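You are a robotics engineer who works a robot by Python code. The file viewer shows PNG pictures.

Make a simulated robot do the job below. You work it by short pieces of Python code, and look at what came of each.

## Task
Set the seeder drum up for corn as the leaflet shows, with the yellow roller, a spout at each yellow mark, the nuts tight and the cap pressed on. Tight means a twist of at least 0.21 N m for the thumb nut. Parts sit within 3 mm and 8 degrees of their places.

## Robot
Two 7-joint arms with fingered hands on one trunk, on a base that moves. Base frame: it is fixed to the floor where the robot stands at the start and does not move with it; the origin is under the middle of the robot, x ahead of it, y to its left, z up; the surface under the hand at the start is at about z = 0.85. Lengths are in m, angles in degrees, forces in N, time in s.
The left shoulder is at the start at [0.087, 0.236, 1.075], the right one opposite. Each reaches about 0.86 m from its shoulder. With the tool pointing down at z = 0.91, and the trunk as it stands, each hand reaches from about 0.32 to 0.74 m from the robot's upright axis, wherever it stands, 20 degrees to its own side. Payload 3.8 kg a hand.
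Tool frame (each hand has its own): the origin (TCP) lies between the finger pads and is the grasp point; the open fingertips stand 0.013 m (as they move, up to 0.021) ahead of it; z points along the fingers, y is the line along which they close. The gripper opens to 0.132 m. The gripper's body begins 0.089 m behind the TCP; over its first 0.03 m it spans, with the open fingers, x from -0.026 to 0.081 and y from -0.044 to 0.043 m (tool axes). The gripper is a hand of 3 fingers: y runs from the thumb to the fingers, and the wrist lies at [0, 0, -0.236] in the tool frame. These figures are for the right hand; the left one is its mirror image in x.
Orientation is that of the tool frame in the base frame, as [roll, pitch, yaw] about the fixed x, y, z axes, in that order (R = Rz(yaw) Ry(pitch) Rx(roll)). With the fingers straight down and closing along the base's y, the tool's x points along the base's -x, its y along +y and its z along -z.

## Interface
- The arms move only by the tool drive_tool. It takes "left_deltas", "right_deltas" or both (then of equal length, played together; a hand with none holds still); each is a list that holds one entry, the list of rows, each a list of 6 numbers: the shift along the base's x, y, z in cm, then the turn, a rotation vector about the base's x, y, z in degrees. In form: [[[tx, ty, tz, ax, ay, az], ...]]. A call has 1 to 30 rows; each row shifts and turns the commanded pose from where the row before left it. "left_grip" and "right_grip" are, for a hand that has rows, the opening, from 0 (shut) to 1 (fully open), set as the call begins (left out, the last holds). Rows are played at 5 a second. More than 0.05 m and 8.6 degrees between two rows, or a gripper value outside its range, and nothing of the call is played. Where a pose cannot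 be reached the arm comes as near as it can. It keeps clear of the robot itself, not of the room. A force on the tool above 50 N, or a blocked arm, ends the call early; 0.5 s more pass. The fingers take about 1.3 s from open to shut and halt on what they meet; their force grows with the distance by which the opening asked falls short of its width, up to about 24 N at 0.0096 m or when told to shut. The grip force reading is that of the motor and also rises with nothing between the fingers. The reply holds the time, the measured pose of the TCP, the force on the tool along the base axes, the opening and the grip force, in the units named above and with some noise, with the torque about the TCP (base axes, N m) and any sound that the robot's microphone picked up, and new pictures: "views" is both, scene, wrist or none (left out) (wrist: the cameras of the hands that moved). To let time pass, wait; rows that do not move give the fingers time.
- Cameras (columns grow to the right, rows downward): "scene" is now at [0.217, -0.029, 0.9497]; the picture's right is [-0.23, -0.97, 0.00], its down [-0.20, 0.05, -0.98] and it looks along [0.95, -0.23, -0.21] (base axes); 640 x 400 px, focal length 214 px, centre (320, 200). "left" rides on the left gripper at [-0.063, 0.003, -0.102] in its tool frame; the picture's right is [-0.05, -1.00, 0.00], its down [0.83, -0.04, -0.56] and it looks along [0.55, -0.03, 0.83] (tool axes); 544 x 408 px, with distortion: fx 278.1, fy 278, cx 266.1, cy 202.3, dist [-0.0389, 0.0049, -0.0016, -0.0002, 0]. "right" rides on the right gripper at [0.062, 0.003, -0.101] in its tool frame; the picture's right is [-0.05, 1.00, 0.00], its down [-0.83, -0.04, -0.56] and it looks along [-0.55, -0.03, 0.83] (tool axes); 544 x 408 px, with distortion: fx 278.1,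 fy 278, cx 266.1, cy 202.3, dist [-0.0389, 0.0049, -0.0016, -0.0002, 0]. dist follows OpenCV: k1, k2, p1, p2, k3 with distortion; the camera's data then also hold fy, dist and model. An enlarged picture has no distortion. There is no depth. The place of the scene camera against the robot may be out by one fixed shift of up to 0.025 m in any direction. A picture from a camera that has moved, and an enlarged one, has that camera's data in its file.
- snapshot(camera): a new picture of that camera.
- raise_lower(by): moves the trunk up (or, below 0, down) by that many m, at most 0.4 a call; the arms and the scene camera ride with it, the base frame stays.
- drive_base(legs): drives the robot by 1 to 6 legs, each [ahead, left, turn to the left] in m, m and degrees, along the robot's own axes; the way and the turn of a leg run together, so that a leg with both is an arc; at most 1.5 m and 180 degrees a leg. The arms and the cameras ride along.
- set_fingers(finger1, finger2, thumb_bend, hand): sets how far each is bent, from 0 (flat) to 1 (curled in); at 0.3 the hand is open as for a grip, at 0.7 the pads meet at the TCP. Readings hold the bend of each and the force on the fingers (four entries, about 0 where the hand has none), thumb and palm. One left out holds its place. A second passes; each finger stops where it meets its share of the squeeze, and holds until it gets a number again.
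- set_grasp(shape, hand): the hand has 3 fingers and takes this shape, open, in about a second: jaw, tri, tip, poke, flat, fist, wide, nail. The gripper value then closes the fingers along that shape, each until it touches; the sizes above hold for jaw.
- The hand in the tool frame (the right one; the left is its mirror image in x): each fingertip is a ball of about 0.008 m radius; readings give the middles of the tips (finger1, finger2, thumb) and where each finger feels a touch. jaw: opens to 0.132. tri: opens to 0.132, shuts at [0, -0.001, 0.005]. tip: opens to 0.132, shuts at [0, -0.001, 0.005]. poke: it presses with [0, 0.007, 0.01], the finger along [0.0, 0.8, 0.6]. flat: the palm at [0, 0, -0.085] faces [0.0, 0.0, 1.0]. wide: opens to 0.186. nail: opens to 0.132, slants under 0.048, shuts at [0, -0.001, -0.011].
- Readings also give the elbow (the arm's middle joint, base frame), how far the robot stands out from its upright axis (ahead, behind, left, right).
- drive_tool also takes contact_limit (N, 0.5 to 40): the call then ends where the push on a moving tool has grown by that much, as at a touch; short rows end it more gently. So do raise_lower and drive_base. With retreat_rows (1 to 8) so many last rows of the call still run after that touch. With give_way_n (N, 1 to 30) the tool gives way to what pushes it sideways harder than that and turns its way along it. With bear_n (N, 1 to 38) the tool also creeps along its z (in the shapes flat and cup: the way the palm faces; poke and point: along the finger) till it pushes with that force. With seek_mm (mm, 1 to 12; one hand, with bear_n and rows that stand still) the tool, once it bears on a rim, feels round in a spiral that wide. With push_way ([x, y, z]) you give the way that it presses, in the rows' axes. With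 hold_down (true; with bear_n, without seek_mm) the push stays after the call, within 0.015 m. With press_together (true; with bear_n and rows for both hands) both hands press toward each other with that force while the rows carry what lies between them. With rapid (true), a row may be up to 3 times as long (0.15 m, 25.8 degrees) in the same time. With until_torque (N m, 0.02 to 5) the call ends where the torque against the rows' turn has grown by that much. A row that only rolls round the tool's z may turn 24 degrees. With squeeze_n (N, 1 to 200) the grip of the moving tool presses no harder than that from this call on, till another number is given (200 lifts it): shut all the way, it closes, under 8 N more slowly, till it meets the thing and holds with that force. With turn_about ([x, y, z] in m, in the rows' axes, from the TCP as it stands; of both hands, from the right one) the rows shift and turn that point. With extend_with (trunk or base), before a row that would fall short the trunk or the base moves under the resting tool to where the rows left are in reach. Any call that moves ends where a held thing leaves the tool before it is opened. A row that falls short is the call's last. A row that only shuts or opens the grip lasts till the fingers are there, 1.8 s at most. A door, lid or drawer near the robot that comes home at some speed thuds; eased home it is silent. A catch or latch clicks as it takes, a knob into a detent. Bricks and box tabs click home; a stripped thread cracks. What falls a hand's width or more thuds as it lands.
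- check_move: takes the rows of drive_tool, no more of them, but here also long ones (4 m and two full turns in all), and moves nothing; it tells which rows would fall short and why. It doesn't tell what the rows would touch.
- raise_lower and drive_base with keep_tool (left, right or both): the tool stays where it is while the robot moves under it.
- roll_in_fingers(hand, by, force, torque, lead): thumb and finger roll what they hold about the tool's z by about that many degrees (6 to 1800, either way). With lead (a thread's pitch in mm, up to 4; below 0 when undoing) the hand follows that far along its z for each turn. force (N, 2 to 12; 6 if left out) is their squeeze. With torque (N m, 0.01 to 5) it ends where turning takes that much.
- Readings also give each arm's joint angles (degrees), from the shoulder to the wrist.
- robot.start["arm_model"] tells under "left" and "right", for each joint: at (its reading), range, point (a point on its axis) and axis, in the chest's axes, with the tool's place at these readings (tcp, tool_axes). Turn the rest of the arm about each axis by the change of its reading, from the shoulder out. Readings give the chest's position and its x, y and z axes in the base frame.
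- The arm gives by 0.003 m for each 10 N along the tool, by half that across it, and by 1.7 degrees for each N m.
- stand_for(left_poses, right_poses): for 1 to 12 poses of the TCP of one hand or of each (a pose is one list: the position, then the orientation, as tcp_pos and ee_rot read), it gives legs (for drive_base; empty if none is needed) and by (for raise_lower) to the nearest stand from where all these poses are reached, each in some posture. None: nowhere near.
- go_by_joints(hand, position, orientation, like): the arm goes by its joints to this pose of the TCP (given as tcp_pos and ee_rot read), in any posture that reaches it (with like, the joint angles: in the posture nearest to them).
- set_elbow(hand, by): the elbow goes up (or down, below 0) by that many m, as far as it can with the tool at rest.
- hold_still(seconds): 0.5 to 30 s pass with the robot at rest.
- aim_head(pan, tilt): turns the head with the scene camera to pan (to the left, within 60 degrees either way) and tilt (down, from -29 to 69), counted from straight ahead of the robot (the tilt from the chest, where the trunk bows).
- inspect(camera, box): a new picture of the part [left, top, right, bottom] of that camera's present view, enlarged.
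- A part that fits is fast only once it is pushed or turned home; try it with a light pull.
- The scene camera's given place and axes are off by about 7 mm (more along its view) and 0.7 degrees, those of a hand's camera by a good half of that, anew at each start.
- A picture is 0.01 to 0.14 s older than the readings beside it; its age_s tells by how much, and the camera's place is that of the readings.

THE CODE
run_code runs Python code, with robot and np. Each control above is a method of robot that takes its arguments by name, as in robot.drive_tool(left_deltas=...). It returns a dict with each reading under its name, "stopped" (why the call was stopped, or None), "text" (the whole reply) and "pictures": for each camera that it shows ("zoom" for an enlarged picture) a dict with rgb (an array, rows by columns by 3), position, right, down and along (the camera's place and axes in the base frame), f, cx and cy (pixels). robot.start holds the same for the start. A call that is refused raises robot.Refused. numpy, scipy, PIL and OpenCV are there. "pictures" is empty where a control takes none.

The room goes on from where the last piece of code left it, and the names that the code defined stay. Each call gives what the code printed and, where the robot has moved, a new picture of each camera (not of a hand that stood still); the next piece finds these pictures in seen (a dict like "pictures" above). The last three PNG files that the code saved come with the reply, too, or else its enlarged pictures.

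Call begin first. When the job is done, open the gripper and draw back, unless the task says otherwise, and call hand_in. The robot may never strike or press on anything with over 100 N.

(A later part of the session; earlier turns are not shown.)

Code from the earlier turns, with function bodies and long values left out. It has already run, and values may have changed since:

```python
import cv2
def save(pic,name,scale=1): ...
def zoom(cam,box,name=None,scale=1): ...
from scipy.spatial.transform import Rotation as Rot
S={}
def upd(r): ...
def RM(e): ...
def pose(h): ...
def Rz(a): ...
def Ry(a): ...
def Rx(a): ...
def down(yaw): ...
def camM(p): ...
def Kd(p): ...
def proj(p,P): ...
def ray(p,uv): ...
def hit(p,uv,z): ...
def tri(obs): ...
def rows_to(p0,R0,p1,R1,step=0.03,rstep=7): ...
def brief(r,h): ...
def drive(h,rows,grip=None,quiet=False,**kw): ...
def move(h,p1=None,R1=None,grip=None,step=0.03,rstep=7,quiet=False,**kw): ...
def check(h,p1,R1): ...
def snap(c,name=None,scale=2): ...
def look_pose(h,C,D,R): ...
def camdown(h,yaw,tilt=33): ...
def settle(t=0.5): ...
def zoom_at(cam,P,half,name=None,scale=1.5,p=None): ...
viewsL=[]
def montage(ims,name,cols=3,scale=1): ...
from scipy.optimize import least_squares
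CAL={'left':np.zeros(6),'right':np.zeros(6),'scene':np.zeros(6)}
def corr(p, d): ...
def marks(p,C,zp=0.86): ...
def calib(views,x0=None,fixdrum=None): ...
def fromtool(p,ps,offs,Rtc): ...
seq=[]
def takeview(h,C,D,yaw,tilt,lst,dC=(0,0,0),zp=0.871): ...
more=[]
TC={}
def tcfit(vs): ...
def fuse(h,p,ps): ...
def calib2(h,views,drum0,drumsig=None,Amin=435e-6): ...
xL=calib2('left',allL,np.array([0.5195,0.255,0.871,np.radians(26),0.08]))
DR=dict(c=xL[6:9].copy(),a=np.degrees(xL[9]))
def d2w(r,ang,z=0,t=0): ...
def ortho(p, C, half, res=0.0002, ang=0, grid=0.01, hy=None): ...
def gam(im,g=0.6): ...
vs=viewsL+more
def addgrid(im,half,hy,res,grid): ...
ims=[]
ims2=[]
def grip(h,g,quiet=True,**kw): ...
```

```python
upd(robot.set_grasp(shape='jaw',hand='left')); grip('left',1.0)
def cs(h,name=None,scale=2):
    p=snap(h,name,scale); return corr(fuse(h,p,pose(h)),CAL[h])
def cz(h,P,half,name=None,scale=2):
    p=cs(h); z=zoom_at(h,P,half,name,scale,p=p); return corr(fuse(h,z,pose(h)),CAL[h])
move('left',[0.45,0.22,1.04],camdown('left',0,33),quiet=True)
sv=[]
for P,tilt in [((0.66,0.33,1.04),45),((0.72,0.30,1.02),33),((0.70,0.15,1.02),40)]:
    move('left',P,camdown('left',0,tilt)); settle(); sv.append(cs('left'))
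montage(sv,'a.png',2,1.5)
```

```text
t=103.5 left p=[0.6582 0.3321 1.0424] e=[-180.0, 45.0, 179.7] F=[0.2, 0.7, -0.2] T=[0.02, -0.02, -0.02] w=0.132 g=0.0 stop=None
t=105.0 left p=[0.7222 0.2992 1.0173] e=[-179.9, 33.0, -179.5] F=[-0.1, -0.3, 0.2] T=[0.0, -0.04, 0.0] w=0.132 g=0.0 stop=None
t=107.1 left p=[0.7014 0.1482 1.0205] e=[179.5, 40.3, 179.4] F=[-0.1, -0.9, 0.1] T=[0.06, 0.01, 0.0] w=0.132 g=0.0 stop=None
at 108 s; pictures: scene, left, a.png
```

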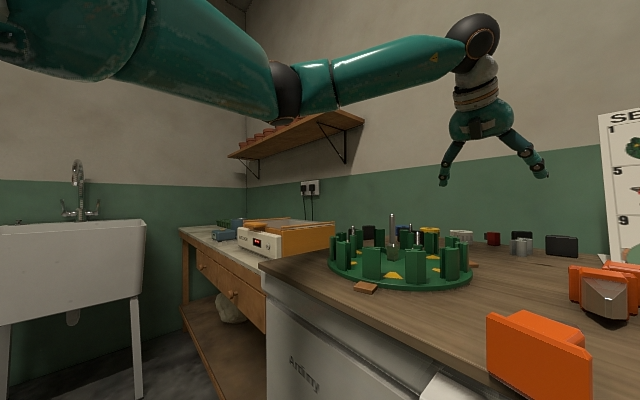

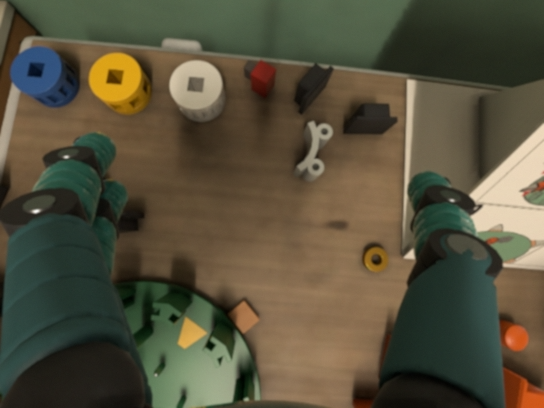

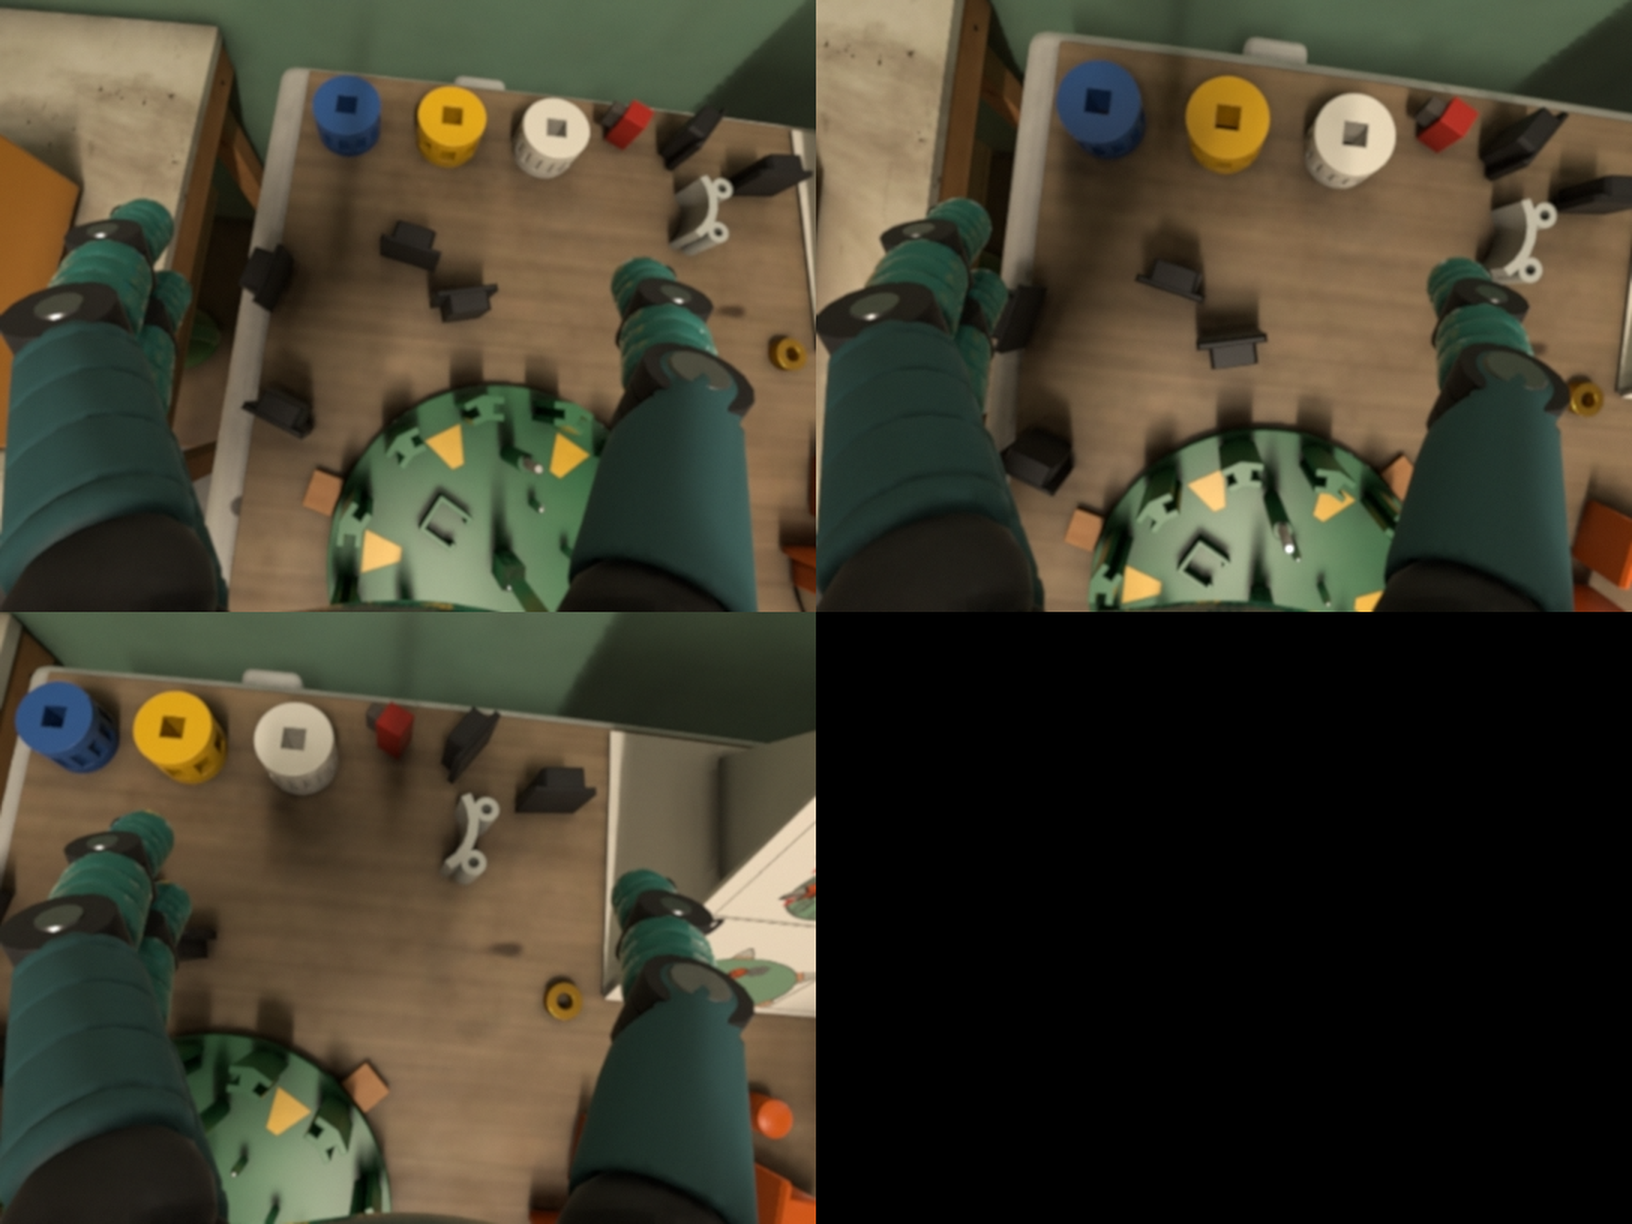

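```python
def m2(i,u,v,s=1.5,W=544,H=408,cols=2): return (np.array([u,v])+0.5)/s-0.5-np.array([(i%cols)*W,(i//cols)*H])
def T(name,pts,views=sv,**k):
    X,e=tri([(views[i],m2(i,u,v,**k)) for i,u,v in pts]); print(name,X,e); return X
T('yellow top',[(0,452,116),(1,1228,117),(2,173,727)])
T('white top',[(0,556,128),(1,1355,134),(2,293,738)])
T('blue top',[(0,346,104),(1,1098,101),(2,54,717)])
T('guide h1',[(0,721,189),(1,1543,215),(2,486,809)])
T('guide h2',[(0,716,232),(1,1529,269),(2,474,862)])
T('washer',[(0,791,353),(1,1588,399),(2,564,1001)])
T('knot',[(0,731,311),(2,506,948)])
T('board corner',[(0,311,70),(1,1060,42),(2,51,672)])
T('leaflet backcorner',[(0,792,130),(2,611,731)])
T('hinge',[(0,480,80),(1,1276,45),(2,272,675)])
T('bench corner',[(0,218,28),(2,15,620)])
```

```text
yellow top [0.8249 0.2931 0.8921] [array([0.2, 0.2]), array([-0.6,  1.5]), array([ 0.1, -1.6])]
white top [0.8198 0.2157 0.8929] [array([0.1, 0. ]), array([-0.6,  1.3]), array([ 0.2, -1.3])]
blue top [0.8293 0.371  0.8926] [array([0.4, 0.6]), array([-0.7,  1.6]), array([-0.1, -2.1])]
guide h1 [0.779  0.092  0.8917] [array([-0.4,  0.1]), array([-0.1,  1.1]), array([ 0.3, -1.1])]
guide h2 [0.7449 0.099  0.8905] [array([0.1, 0.3]), array([-0.5,  0.9]), array([ 0.2, -1.3])]
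washer [0.6604 0.0348 0.8721] [array([0.1, 0.5]), array([-0.1,  1.1]), array([ 0. , -1.7])]
knot [0.6927 0.071  0.8631] [array([0.1, 0.3]), array([-0.1, -0.3])]
board corner [0.8831 0.4065 0.8618] [array([-0. ,  0.8]), array([0.2, 0.9]), array([-0.6, -1.8])]
leaflet backcorner [ 0.8524 -0.0049  0.8668] [array([-0. ,  0.5]), array([-0. , -0.6])]
hinge [0.9151 0.2559 0.8233] [array([0., 1.]), array([-0.2,  0.7]), array([-0.2, -1.8])]
bench corner [1.0018 0.5312 0.7764] [array([0.7, 2.4]), array([-1.5, -2.7])]
at 108 s; pictures: none, as the robot has not moved
```

```python
move('left',[0.60,0.25,1.03],down(0))
for P,yaw in [((0.825,0.293,0.885),0),((0.825,0.293,0.885),180),((0.82,0.15,0.885),0),((0.76,0.09,0.885),0),((0.38,-0.09,0.885),0)]:
    print(P,yaw); check('left',P,down(yaw))
print(robot.stand_for(left_poses=[[0.825,0.293,0.885,180,0,180],[0.82,0.15,0.885,180,0,180],[0.52,0.255,0.95,180,0,180],[0.40,0.255,0.90,180,0,180]])['text'])
print(S['chest position'],S['trunk travel left (down, up)'],S['stands out'])
```

```text
t=109.2 left p=[0.5974 0.2479 1.0322] e=[179.9, 0.1, -179.9] F=[0.1, 0.8, 0.3] T=[-0.04, 0.02, 0.0] w=0.132 g=0.1 stop=None
(0.825, 0.293, 0.885) 0
left hand would fall short: row 3, 4, 5, 6 (row 3: the arm is stretched; short by 0.014 m and 0.0 degrees; no clear posture reaches the last pose from here; it does with the base 0.2 m ahead and 0.0 to the left; with extend_with the robot looks for a place from which the rows are in reach)
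left fingertips at the last pose, as now bent (base frame): [[0.837, 0.369, 0.878], [0.813, 0.369, 0.878], [0.826, 0.22, 0.879]]
(0.825, 0.293, 0.885) 180
left hand would fall short: row 9, 10, 11, 12, 13, 14, 15, 16, 17, 18 (row 9: the arm is stretched; short by 0.013 m and 7.0 degrees; no clear posture reaches the last pose from here; it does with the base 0.2 m ahead and 0.0 to the left; with extend_with the robot looks for a place from which the rows are in reach)
left fingertips at the last pose, as now bent (base frame): [[0.813, 0.221, 0.877], [0.837, 0.221, 0.877], [0.825, 0.37, 0.879]]
(0.82, 0.15, 0.885) 0
left hand would fall short: row 3, 4, 5, 6 (row 3: the arm is stretched; short by 0.01 m and 0.0 degrees; no clear posture reaches the last pose from here; it does with the base 0.2 m ahead and 0.0 to the left; with extend_with the robot looks for a place from which the rows are in reach)
left fingertips at the last pose, as now bent (base frame): [[0.833, 0.226, 0.878], [0.809, 0.226, 0.878], [0.821, 0.077, 0.879]]
(0.76, 0.09, 0.885) 0
left hand would fall short: row 4, 5, 6 (row 4: the arm is stretched; short by 0.012 m and 0.0 degrees; no clear posture reaches the last pose from here; it does with the base 0.2 m ahead and 0.0 to the left; it does with the tool turned by [0.0, -30.0, 0.0] degrees about the base axes; with extend_with the robot looks for a place from which the rows are in reach)
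left fingertips at the last pose, as now bent (base frame): [[0.773, 0.166, 0.878], [0.749, 0.166, 0.878], [0.761, 0.017, 0.879]]
(0.38, -0.09, 0.885) 0
left hand would fall short: row 8, 9 (row 8: the arm would meet the other arm; short by 0.03 m and 0.0 degrees; the last pose is in reach with the trunk moved by 0.05 m; with extend_with the robot looks for a place from which the rows are in reach)
left fingertips at the last pose, as now bent (base frame): [[0.392, -0.014, 0.877], [0.368, -0.014, 0.877], [0.381, -0.163, 0.879]]
legs: [[0.075, 0.375, 0.0], [0.0, 0.0, -60.0]]
by: -0.1
[0.0417, -0.0011, 1.0749] [-0.375, 0.107] [0.683, 0.28, 0.463, 0.429]
at 109 s; pictures: scene, left
```

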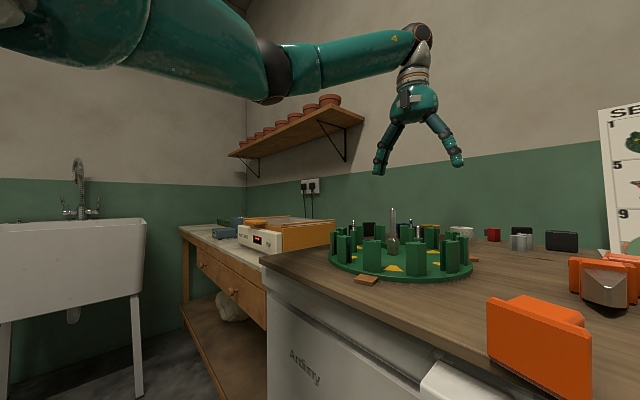

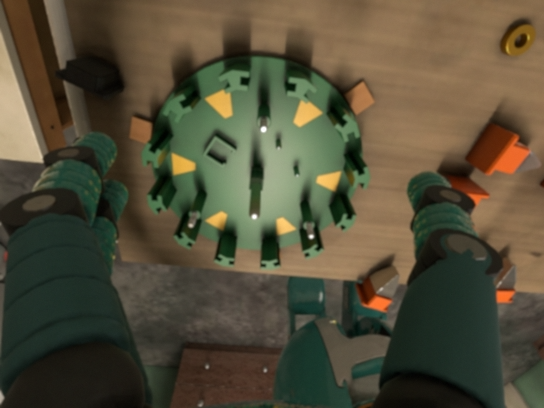

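```python
move('left',[0.42,0.30,1.03],down(0),quiet=True)
move('left',[0.30,0.40,1.0],down(70)); settle()
b1=cs('left','a.png')
move('left',[0.36,0.22,1.0],down(20)); settle()
b2=cs('left','b.png')
```

```text
t=113.4 left p=[0.3024 0.4    1.0006] e=[-179.9, -0.2, -109.9] F=[0.7, 0.3, -0.2] T=[-0.02, 0.0, 0.0] w=0.132 g=0.0 stop=None
t=115.9 left p=[0.3586 0.2179 1.0001] e=[179.8, -0.1, -160.2] F=[-0.5, -1.5, 0.7] T=[-0.01, -0.03, -0.03] w=0.132 g=0.1 stop=None
at 116 s; pictures: scene, left, a.png, b.png
```

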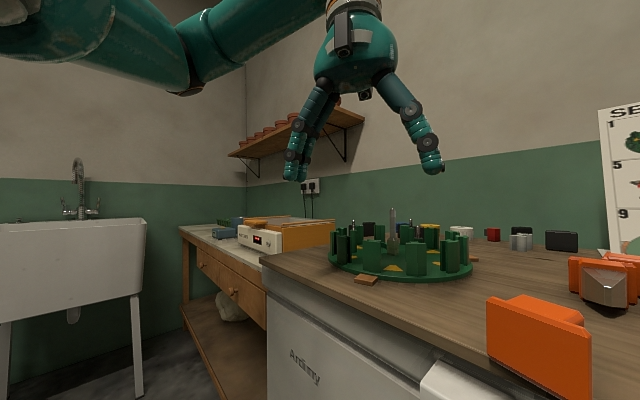

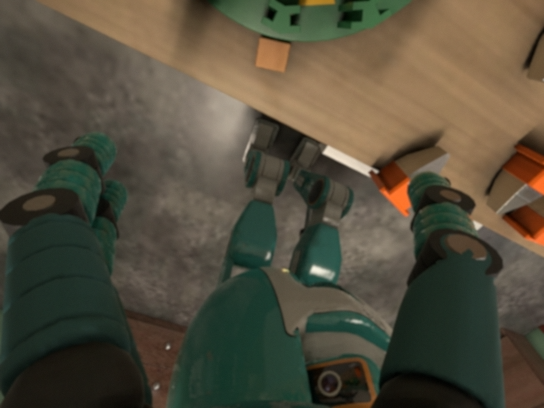

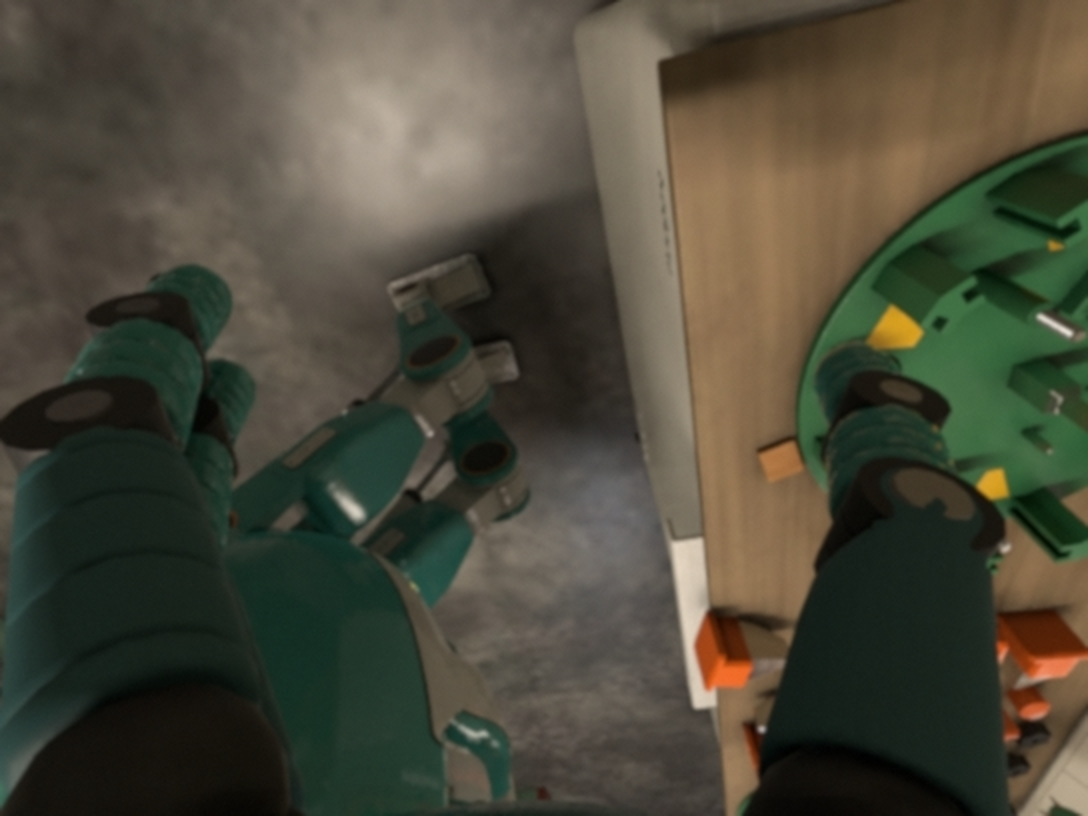

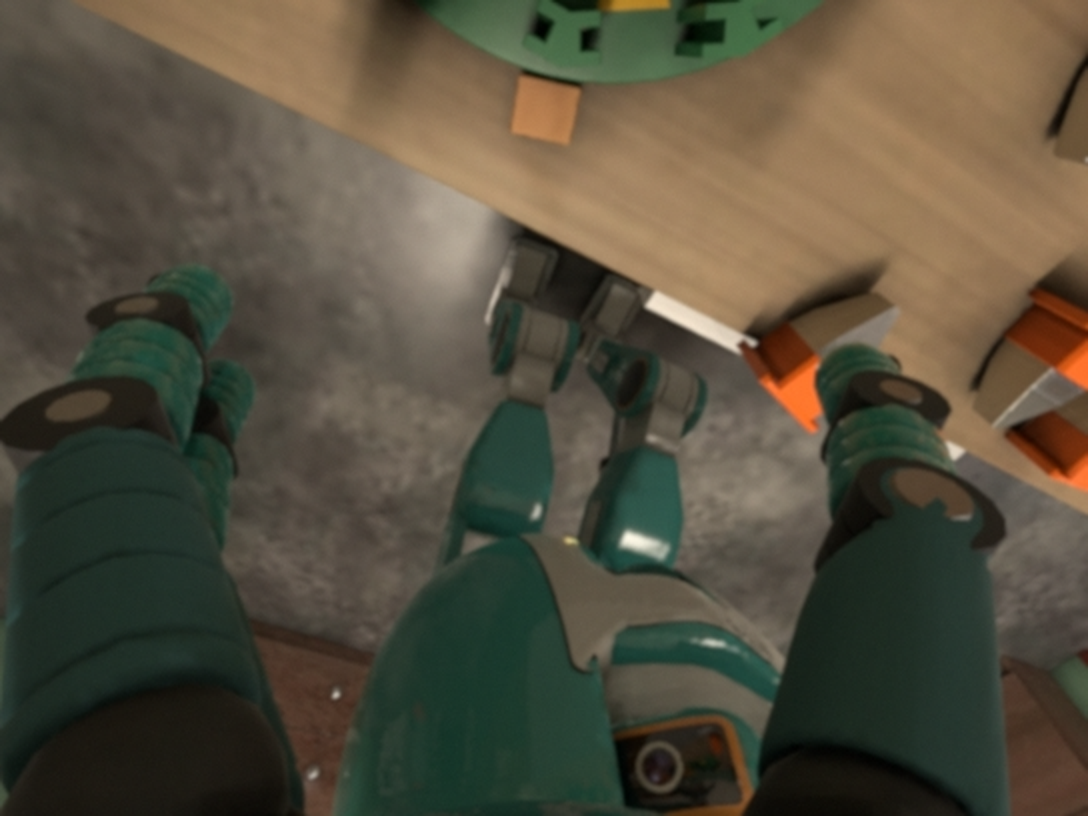

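```python
print(hit(b1,np.array([[660,62],[700,538],[672,540],[694,708]])/2,0.863), hit(b1,np.array([[672,540],[694,708]])/2,0.83))
move('left',[0.40,0.25,1.06],down(0),quiet=True)
r=upd(robot.drive_base(legs=[[0,0.14,0],[0,0,-35]],contact_limit=15)); print(r['text'])
```

```text
[[ 0.3649  0.4386  0.863 ]
 [ 0.3459  0.1754  0.863 ]
 [ 0.3286  0.1789  0.863 ]
 [ 0.3155 -0.0346  0.863 ]] [[ 0.3297  0.141   0.83  ]
 [ 0.3148 -0.1014  0.83  ]]
time_s: 125.7
left_tcp_pos: [0.4724, 0.1256, 1.0606]
left_ee_rot: [-179.9, 0.0, 145.9]
left_contact_force: [0.0, -0.5, -0.4]
left_wrist_torque: [0.01, -0.03, -0.02]
left_width: 0.132
left_grip_force: 0.0
left_shape: jaw
left_bend: [0.3, 0.3, 0.3]
left_finger forces: [0.0, 0.0, 0.1, 0.0, 0.1, 0.0]
left_fingertips: [[-0.0118, 0.0742, 0.0057], [0.0118, 0.0742, 0.0052], [0.0005, -0.0749, 0.004]]
left_joint angles: [126.5, 88.1, -63.0, 116.2, -60.0, 107.2, -26.6]
left_elbow: [0.485, 0.4061, 1.1944]
right_tcp_pos: [0.2454, -0.1367, 1.1209]
right_ee_rot: [179.9, 0.0, 145.7]
right_contact_force: [0.1, -0.6, 0.5]
right_wrist_torque: [-0.01, -0.03, -0.01]
right_width: 0.1318
right_grip_force: 0.0
right_shape: jaw
right_bend: [0.3, 0.3, 0.3]
right_finger forces: [0.0, 0.0, 0.1, 0.0, 0.0, 0.0]
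right_fingertips: [[0.0123, 0.0733, 0.0048], [-0.0118, 0.0743, 0.0045], [0.0006, -0.0745, 0.0039]]
right_joint angles: [131.3, 56.9, -48.4, 109.3, 124.5, -115.6, 5.1]
right_elbow: [0.0959, -0.3514, 1.2131]
trunk travel left (down, up): [-0.374, 0.108]
robot x, y, heading: [0.0019, 0.1469, -33.9]
stands out: [0.488, 0.28, 0.555, 0.429]
chest position: [0.0346, 0.1206, 1.0728]
chest axes: [[0.7385, -0.5004, -0.4519], [0.561, 0.8278, 0.0001], [0.3741, -0.2536, 0.8921]]
head pan, tilt: [45.1, -0.1]
at 126 s; pictures: scene, right, left
```

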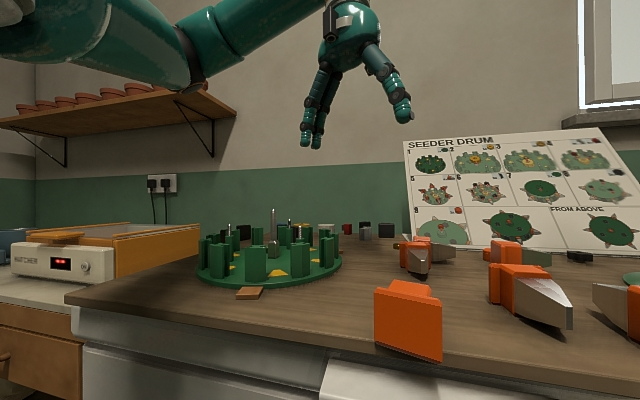

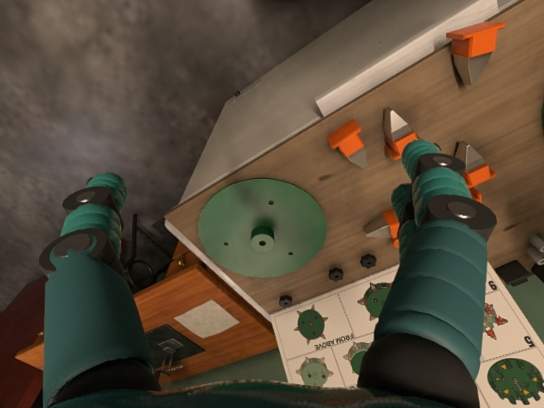

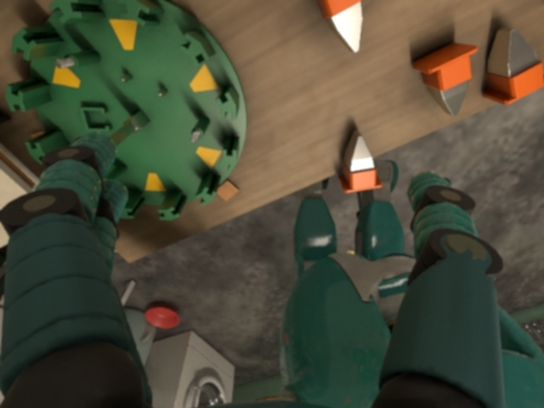

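```python
r=upd(robot.drive_base(legs=[[0.062,0.014,0]],contact_limit=10)); print(r['stopped'],r['robot x, y, heading'],r['chest position'])
move('left',[0.55,0.25,1.03],down(0))
def chk(h,P,R):
    p0,R0=pose(h); rows=rows_to(p0,R0,np.array(P,float),R,0.05,10)
    t=robot.check_move(**{h+'_deltas':[[[float(x) for x in q] for q in rows]]})['text'].split('\n')[0]
    return t
for P,yaw in [((0.825,0.293,0.885),0),((0.825,0.293,0.94),0),((0.825,0.16,0.885),0),((0.82,0.10,0.93),0),((0.38,-0.09,0.885),0),((0.42,0.25,0.9),0),((0.42,0.25,0.96),0),((0.46,-0.29,0.9),0),((0.62,-0.33,0.88),0)]:
    print(P,yaw,chk('left',P,down(yaw)))
```

```text
None [0.0587, 0.1207, -34.1] [0.0937, 0.0963, 1.0729]
t=129.7 left p=[0.5476 0.2499 1.0278] e=[-180.0, -0.1, 180.0] F=[0.3, 0.6, -0.3] T=[-0.01, -0.03, -0.01] w=0.132 g=0.0 stop=None
(0.825, 0.293, 0.885) 0 every row is in reach
(0.825, 0.293, 0.94) 0 every row is in reach
(0.825, 0.16, 0.885) 0 every row is in reach
(0.82, 0.1, 0.93) 0 every row is in reach
(0.38, -0.09, 0.885) 0 left hand would fall short: row 9 (row 9: the arm would meet the other arm; short by 0.023 m and 0.0 degrees; the last pose is in reach with the trunk moved by 0.05 m; with extend_with the robot looks for a place from which the rows are in reach)
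(0.42, 0.25, 0.9) 0 left hand would fall short: row 3, 4 (row 3: joint 4 at its end (1 is at the shoulder); short by 0.043 m and 0.0 degrees; the last pose is in reach with the trunk moved by 0.1 m; with extend_with the robot looks for a place from which the rows are in reach)
(0.42, 0.25, 0.96) 0 left hand would fall short: row 3 (row 3: joint 2, 4 at its end (1 is at the shoulder); short by 0.045 m and 0.0 degrees; the last pose is in reach with the trunk moved by -0.05 m; with extend_with the robot looks for a place from which the rows are in reach)
(0.46, -0.29, 0.9) 0 every row is in reach
(0.62, -0.33, 0.88) 0 left hand would fall short: row 12, 13 (row 12: the arm is stretched; short by 0.038 m and 0.0 degrees; no clear posture reaches the last pose from here; it does with the base 0.2 m ahead and 0.0 to the left; with extend_with the robot looks for a place from which the rows are in reach)
at 130 s; pictures: scene, right, left
```

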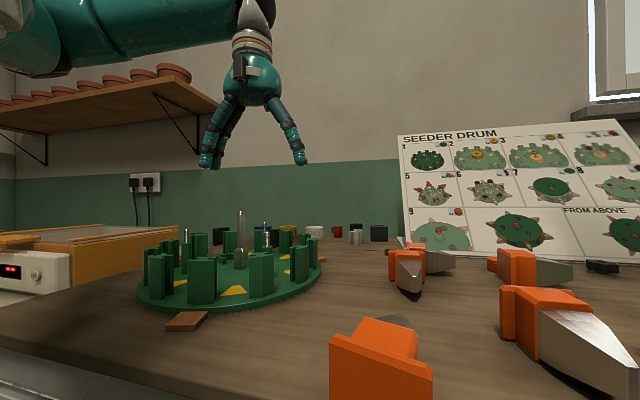

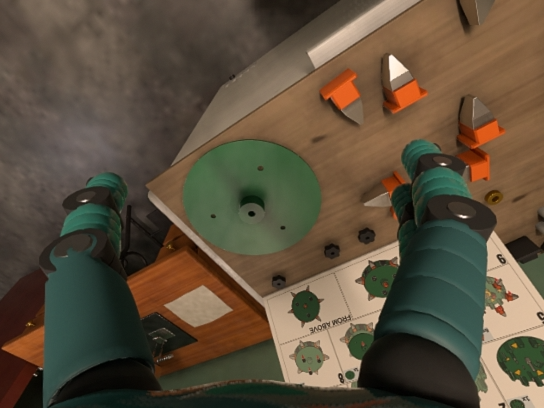

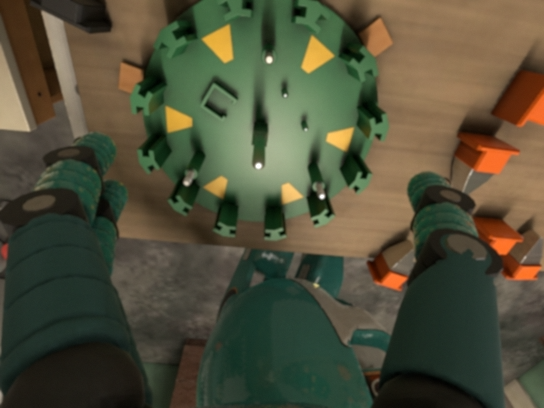

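```python
def drumfit(z,verbose=True):
    m=[q for q in marks(z,DR['c'],DR['c'][2]) if 435e-6<q[2]<480e-6]
    Q=np.array([c[:2] for _,c,_ in m]); k=np.round((np.degrees(np.arctan2(Q[:,1]-DR['c'][1],Q[:,0]-DR['c'][0]))-DR['a'])/60)
    f=lambda x:(np.c_[x[0]+x[3]*np.cos(x[2]+k*np.pi/3),x[1]+x[3]*np.sin(x[2]+k*np.pi/3)]-Q).ravel()
    s=least_squares(f,[*DR['c'][:2],np.radians(DR['a']),0.08])
    if verbose: print('drum',s.x[:2],round(np.degrees(s.x[2]),2),round(s.x[3],5),len(m),'rms',round(np.std(s.fun),5))
    return s.x
for P,yaw,tilt in [((0.56,0.25,1.02),0,20),((0.57,0.24,1.0),0,15),((0.55,0.26,1.02),30,20)]:
    move('left',P,camdown('left',yaw,tilt),quiet=True); settle(); drumfit(cz('left',DR['c'],165))
rv=[]
YR=np.array([0.8249,0.2931,0.892])
move('left',[0.7,0.28,1.02],camdown('left',0,25),quiet=True)
for yaw,tilt,D in [(0,33,0.2),(0,55,0.2),(0,8,0.2)]:
    R=camdown('left',yaw,tilt); move('left',look_pose('left',YR,D,R),R); settle(); rv.append(cz('left',YR,70))
montage(rv,'a.png',3)
```

```text
drum [0.5197 0.255 ] 26.5 0.07993 6 rms 5e-05
drum [0.5188 0.2548] 26.47 0.08006 6 rms 3e-05
drum [0.5198 0.2537] 26.66 0.08012 6 rms 6e-05
t=137.5 left p=[0.8322 0.2953 0.9725] e=[-179.8, 33.1, 179.9] F=[-1.2, -0.2, 0.2] T=[-0.03, 0.01, 0.0] w=0.132 g=0.0 stop=None
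t=139.2 left p=[0.7976 0.2959 0.9686] e=[179.9, 55.1, 180.0] F=[-0.7, 0.8, 0.1] T=[-0.01, -0.02, -0.02] w=0.132 g=0.0 stop=None
t=141.5 left p=[0.8636 0.2964 0.9618] e=[179.9, 7.9, 179.7] F=[0.0, -1.0, 0.7] T=[-0.03, -0.02, -0.02] w=0.132 g=0.1 stop=None
at 142 s; pictures: scene, left, a.png
```

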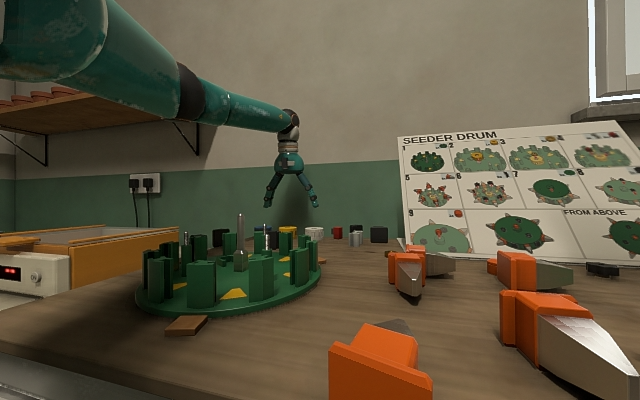

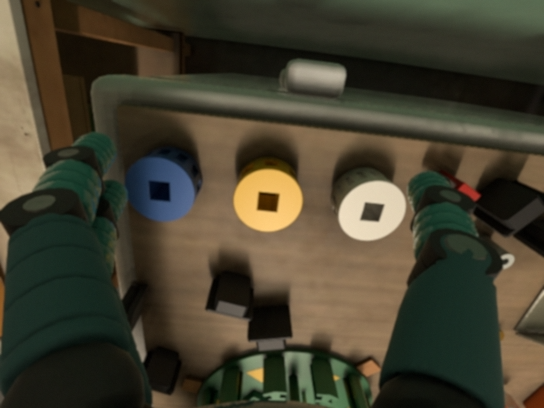

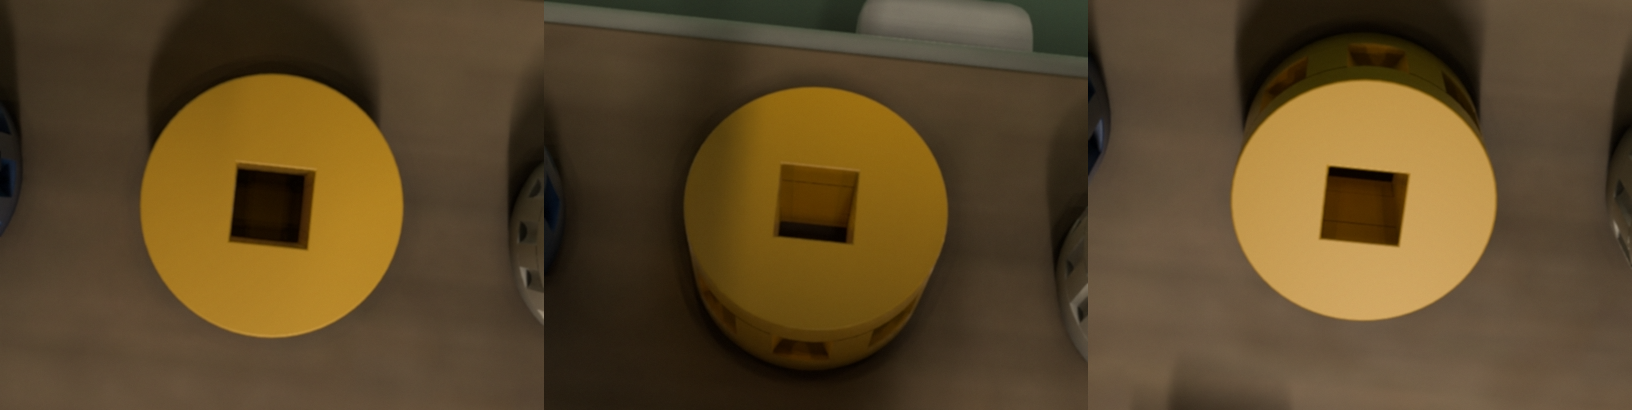

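```python
def TZ(name,views,pts,cols=3,W=544,H=410,s=1):
    X,e=tri([(views[i],m2(i,u,v,s=s,W=W,H=H,cols=cols)) for i,u,v in pts]); print(name,X,[list(q) for q in e]); return X
cs_=[TZ('c',rv,[(0,235,163),(1,780,164),(2,1328,166)]),TZ('c',rv,[(0,316,170),(1,860,171),(2,1410,173)]),TZ('c',rv,[(0,309,250),(1,854,244),(2,1400,246)]),TZ('c',rv,[(0,229,242),(1,773,237),(2,1320,239)])]
cs_=np.array(cs_); print(cs_.mean(0), [ (np.linalg.norm(cs_[i]-cs_[i-1]),np.degrees(np.arctan2(*(cs_[i]-cs_[i-1])[[1,0]]))) for i in range(4)])
print(hit(rv[0],[[140,205],[403,205]],0.892))
move('left',[0.7,0.27,1.02],camdown('left',0,20),quiet=True)
av=[]
for yaw,tilt,D in [(0,33,0.24),(0,0,0.24),(-70,0,0.24)]:
    R=camdown('left',yaw,tilt); P=look_pose('left',d2w(0,0,0.025),D,R); move('left',P,R); settle(); av.append(cz('left',d2w(0,0,0.025),80))
montage([gam(a['rgb']) for a in av],'a.png',2,1.5)
```

```text
c [0.8326 0.3    0.8926] [[np.float64(0.4), np.float64(0.3)], [np.float64(1.4), np.float64(-0.1)], [np.float64(-1.8), np.float64(-0.2)]]
c [0.8319 0.2847 0.8926] [[np.float64(0.1), np.float64(0.4)], [np.float64(0.8), np.float64(-0.2)], [np.float64(-0.9), np.float64(-0.3)]]
c [0.8168 0.2855 0.8928] [[np.float64(-0.5), np.float64(0.1)], [np.float64(1.3), np.float64(-0.0)], [np.float64(-0.8), np.float64(-0.1)]]
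c [0.8175 0.3007 0.8927] [[np.float64(-0.6), np.float64(0.6)], [np.float64(1.2), np.float64(-0.3)], [np.float64(-0.5), np.float64(-0.4)]]
[0.8247 0.2927 0.8927] [(np.float64(0.015050126321147824), np.float64(-2.6344523931840294)), (np.float64(0.01533352871639852), np.float64(-92.47483300537712)), (np.float64(0.01516311345779028), np.float64(176.95540143354313)), (np.float64(0.015225410970208093), np.float64(87.1060383673399))]
[[0.8239 0.3177 0.892 ]
 [0.8261 0.2677 0.892 ]]
t=145.2 left p=[0.5818 0.2612 1.0179] e=[-179.9, 29.2, -179.8] F=[0.3, 0.0, 0.2] T=[0.0, 0.03, 0.01] w=0.132 g=0.0 stop=None
t=147.2 left p=[0.5868 0.2611 0.9957] e=[179.8, -0.2, 179.7] F=[0.1, -0.6, 0.3] T=[-0.01, 0.02, 0.0] w=0.132 g=0.0 stop=None
t=150.1 left p=[0.5464 0.1931 0.9927] e=[179.9, 0.0, 110.1] F=[-0.7, -0.2, 0.5] T=[0.01, -0.01, -0.02] w=0.132 g=0.0 stop=None
at 151 s; pictures: scene, left, a.png
```

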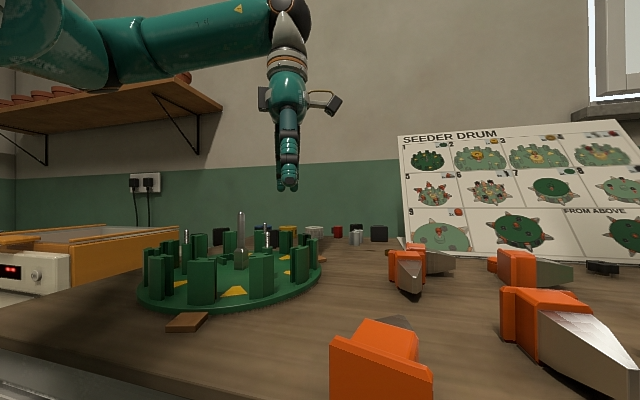

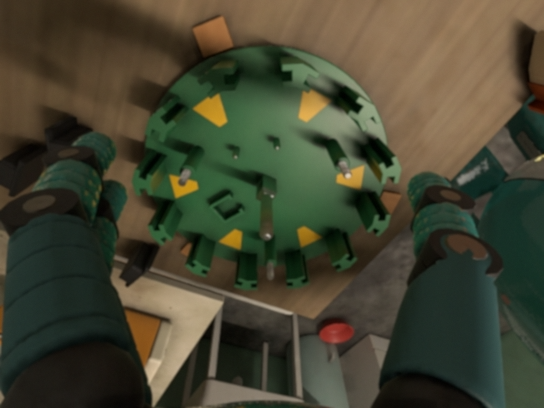

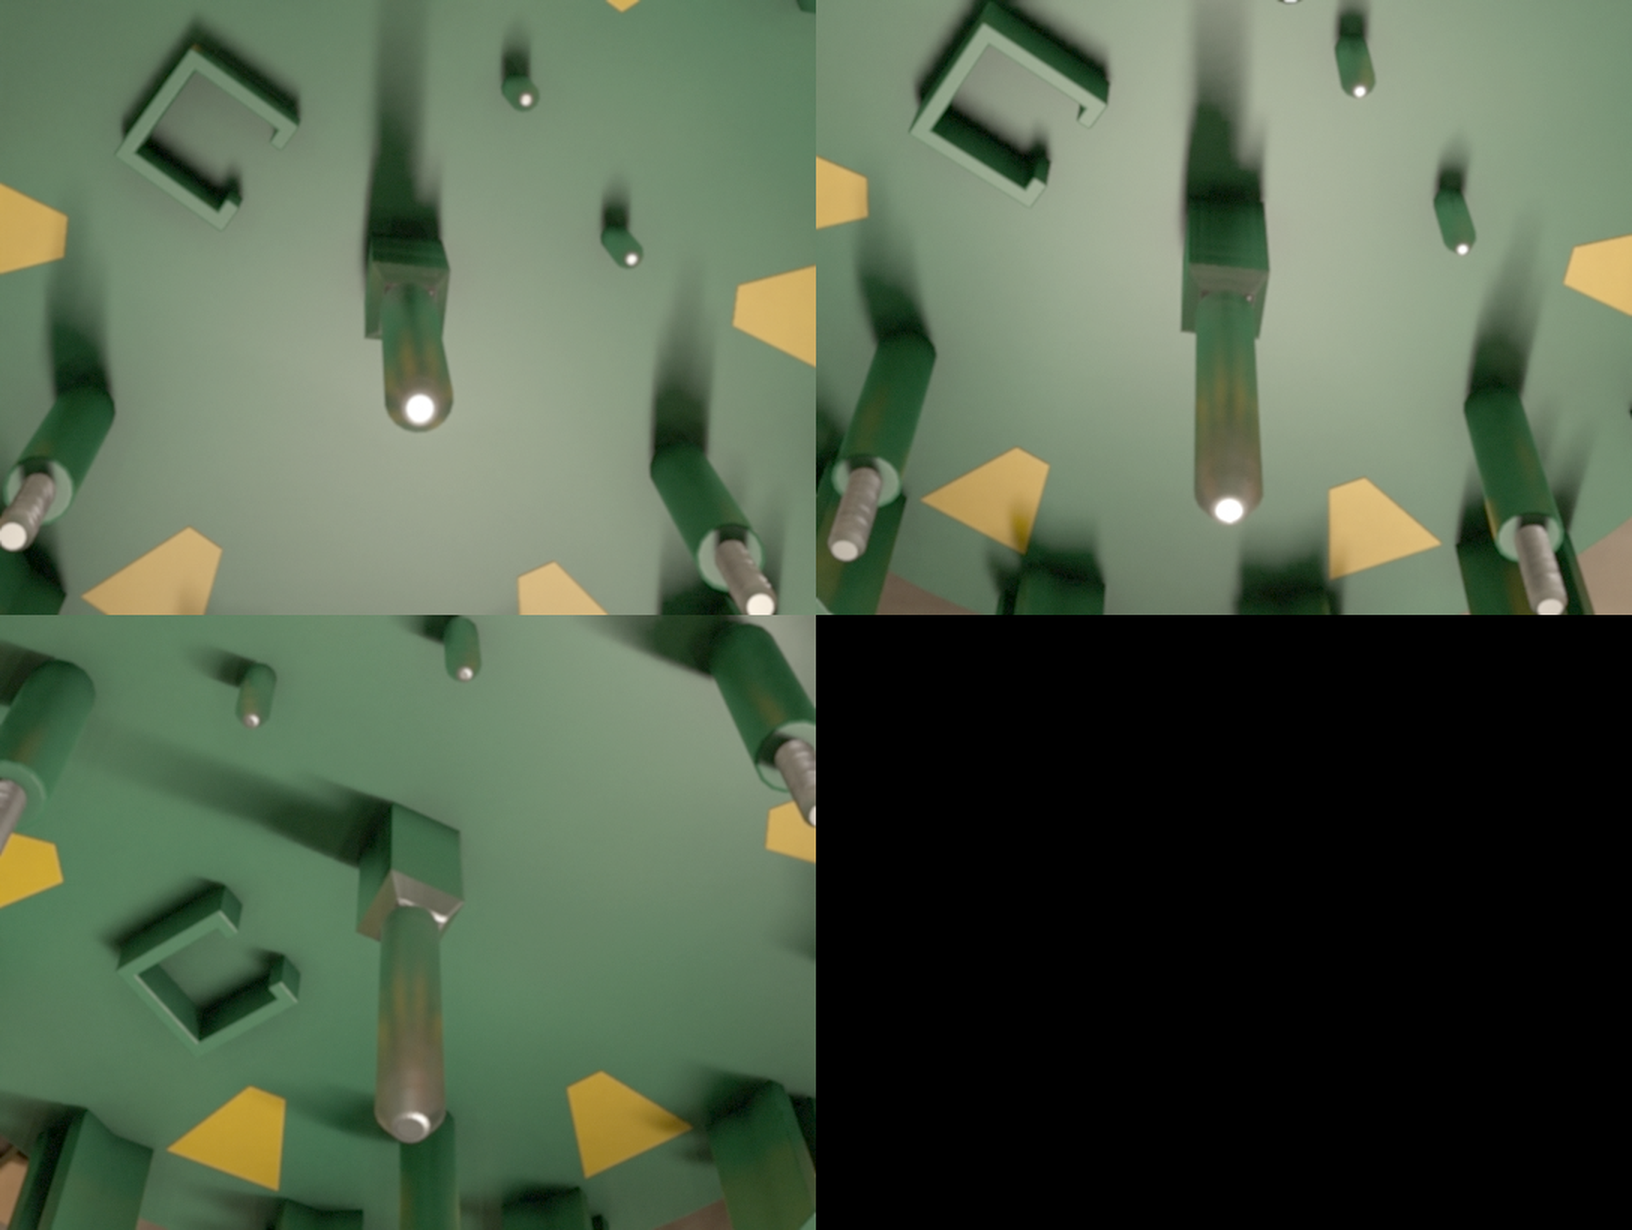

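```python
def w2d(X):
    q=Rz(-DR['a'])@(np.array(X)-DR['c']); return np.array([np.hypot(q[0],q[1]),np.degrees(np.arctan2(q[1],q[0])),q[2]])
def TZ(name,views,pts,cols=3,W=544,H=410,s=1,d=False):
    X,e=tri([(views[i],m2(i,u,v,s=s,W=W,H=H,cols=cols)) for i,u,v in pts]); print(name,X,w2d(X) if d else '',np.array(e).ravel()); return X
k=dict(cols=2,s=1.5,d=True)
ax=TZ('axle tip',av,[(0,420,409),(1,1229,510),(2,411,1126)],**k)
p1=TZ('pin1',av,[(0,526,100),(1,1359,91),(2,252,720)],**k)
p2=TZ('pin2',av,[(0,631,259),(1,1462,249),(2,465,674)],**k)
TZ('studA',av,[(0,12,536),(1,845,550)],**k)
TZ('studB',av,[(0,760,606),(1,1549,608),(2,818,815)],**k)
TZ('sq1',av,[(0,449,270),(1,1269,271),(2,393,871)],**k)
TZ('sq2',av,[(0,370,263),(1,1188,264),(2,357,931)],**k)
TZ('pocket o1',av,[(0,194,51),(1,985,22),(2,117,970)],**k)
TZ('pocket o2',av,[(0,116,155),(1,909,131),(2,197,1056)],**k)
TZ('pocket o3',av,[(0,222,230),(1,1032,207),(2,298,1002)],**k)
TZ('pocket o4',av,[(0,298,125),(1,1107,104),(2,222,910)],**k)
im=ortho(av[0],d2w(0.044,30,0.008),0.02,0.00005,DR['a']+30,0.005); im2=ortho(av[1],d2w(0.044,30,0.008),0.02,0.00005,DR['a']+30,0.005)
montage([gam(im),gam(im2)],'a.png',2)
```

```text
axle tip [0.518  0.2543 0.949 ] [   0.001  -179.5014    0.0777] [-0.4 -0.9  0.2  0.5  0.5 -0. ]
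pin1 [0.5552 0.2342 0.8862] [  0.0417 -56.0399   0.0149] [-0.6 -0.5  0.3  0.6  0.1 -0.3]
pin2 [0.5265 0.213  0.8864] [   0.0424 -106.2044    0.0152] [-0.3 -0.6  0.   0.4  0.3 -0.1]
studA [0.4873 0.3158 0.9267] [ 0.0688 90.7481  0.0554] [-0.3 -0.   0.3  0. ]
studB [0.4813 0.1976 0.9279] [   0.0684 -149.9203    0.0566] [-0.6 -2.2  0.4 -0.   2.2  1.3]
sq1 [0.5246 0.2472 0.8937] [  0.0095 -79.3902   0.0225] [-0.2 -0.1 -0.1  0.7 -0.4 -0.6]
sq2 [0.5252 0.2612 0.8932] [ 0.0091 18.8826  0.022 ] [ 0.5 -0.3 -0.5 -0.1  0.4  0.3]
pocket o1 [0.5607 0.2963 0.8782] [ 0.059  18.2017  0.007 ] [-1.  -0.8  0.5  1.4 -0.1 -0.8]
pocket o2 [0.5402 0.3102 0.8777] [ 0.0594 42.4334  0.0064] [-1.1 -0.3  0.7  0.9 -0.3 -0.6]
pocket o3 [0.5268 0.2894 0.8785] [ 0.0355 50.5982  0.0073] [ 0.   0.2 -0.4  0.7 -0.6 -0.8]
pocket o4 [0.5471 0.276  0.8778] [ 0.0354 10.49    0.0065] [-0.4  0.9  0.2  0.4 -1.1 -0.8]
at 151 s; pictures: a.png
```

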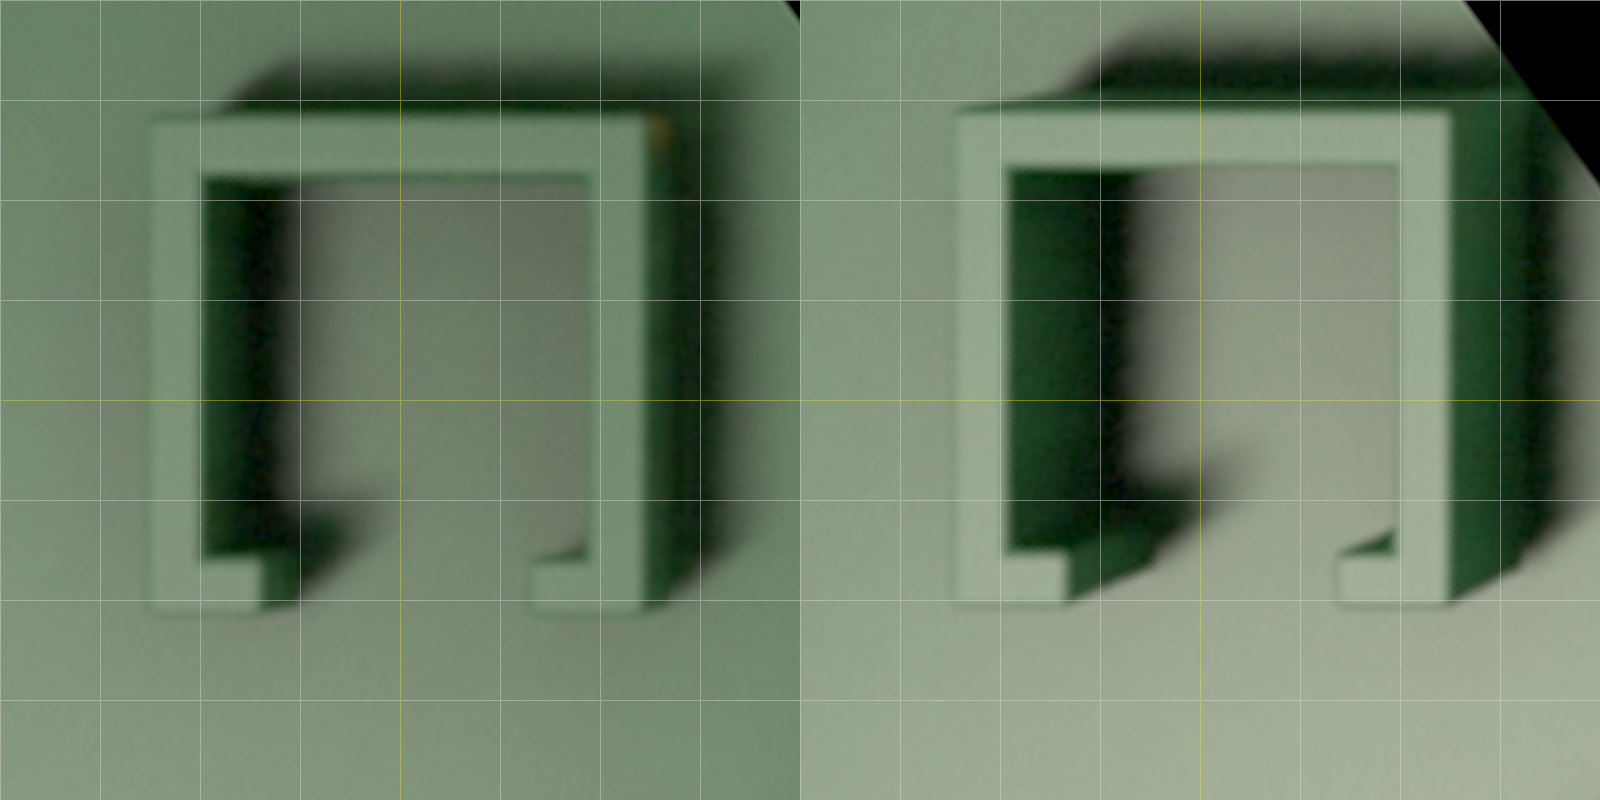

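```python
ZT=0.863
def gw(w): return float(np.clip(w/0.132,0,1))
def fpos(h):
    # fused tool position from the reading and from the camera's data
    p=snap(h); P,R=pose(h); return (P+(np.array(p['position'])-R@TC[h][0]))/2
def goto(h,P,R=None,tol=0.0012,n=2,**kw):
    r=move(h,P,R,quiet=True,**kw)
    for i in range(n):
        if r['stopped']: break
        settle(0.5); f=fpos(h) if h in TC else pose(h)[0]; e=np.array(P)-f
        rv=Rot.from_matrix((R if R is not None else pose(h)[1])@pose(h)[1].T).as_rotvec(degrees=True)
        if np.linalg.norm(e)<tol and np.linalg.norm(rv)<0.35: break
        if np.linalg.norm(e)>0.02 or np.linalg.norm(rv)>5: print('goto: far off',e,rv); break
        r=drive(h,[list(e*100*0.85)+list(rv*0.9)],quiet=True)
    print(brief(S|{'stopped':r['stopped']},h)); return r
YR=np.array([0.8247,0.2927,0.8927])
move('left',[0.62,0.25,1.01],down(0),quiet=True)
print(chk('left',[YR[0],YR[1],0.95],down(80)))
goto('left',[YR[0]+0.001,YR[1],0.935],down(80),grip=gw(0.07))
print(S['left_joint angles'])
c=cs('left','a.png')
```

```text
every row is in reach
t=157.2 left p=[0.8255 0.2913 0.9357] e=[-179.9, -0.1, -100.0] F=[-0.5, 0.3, -0.5] T=[0.0, 0.0, -0.01] w=0.0696 g=0.1 stop=None
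[96.8, 88.6, -59.7, 57.7, -86.1, 99.0, 17.9]
at 157 s; pictures: scene, left, a.png
```

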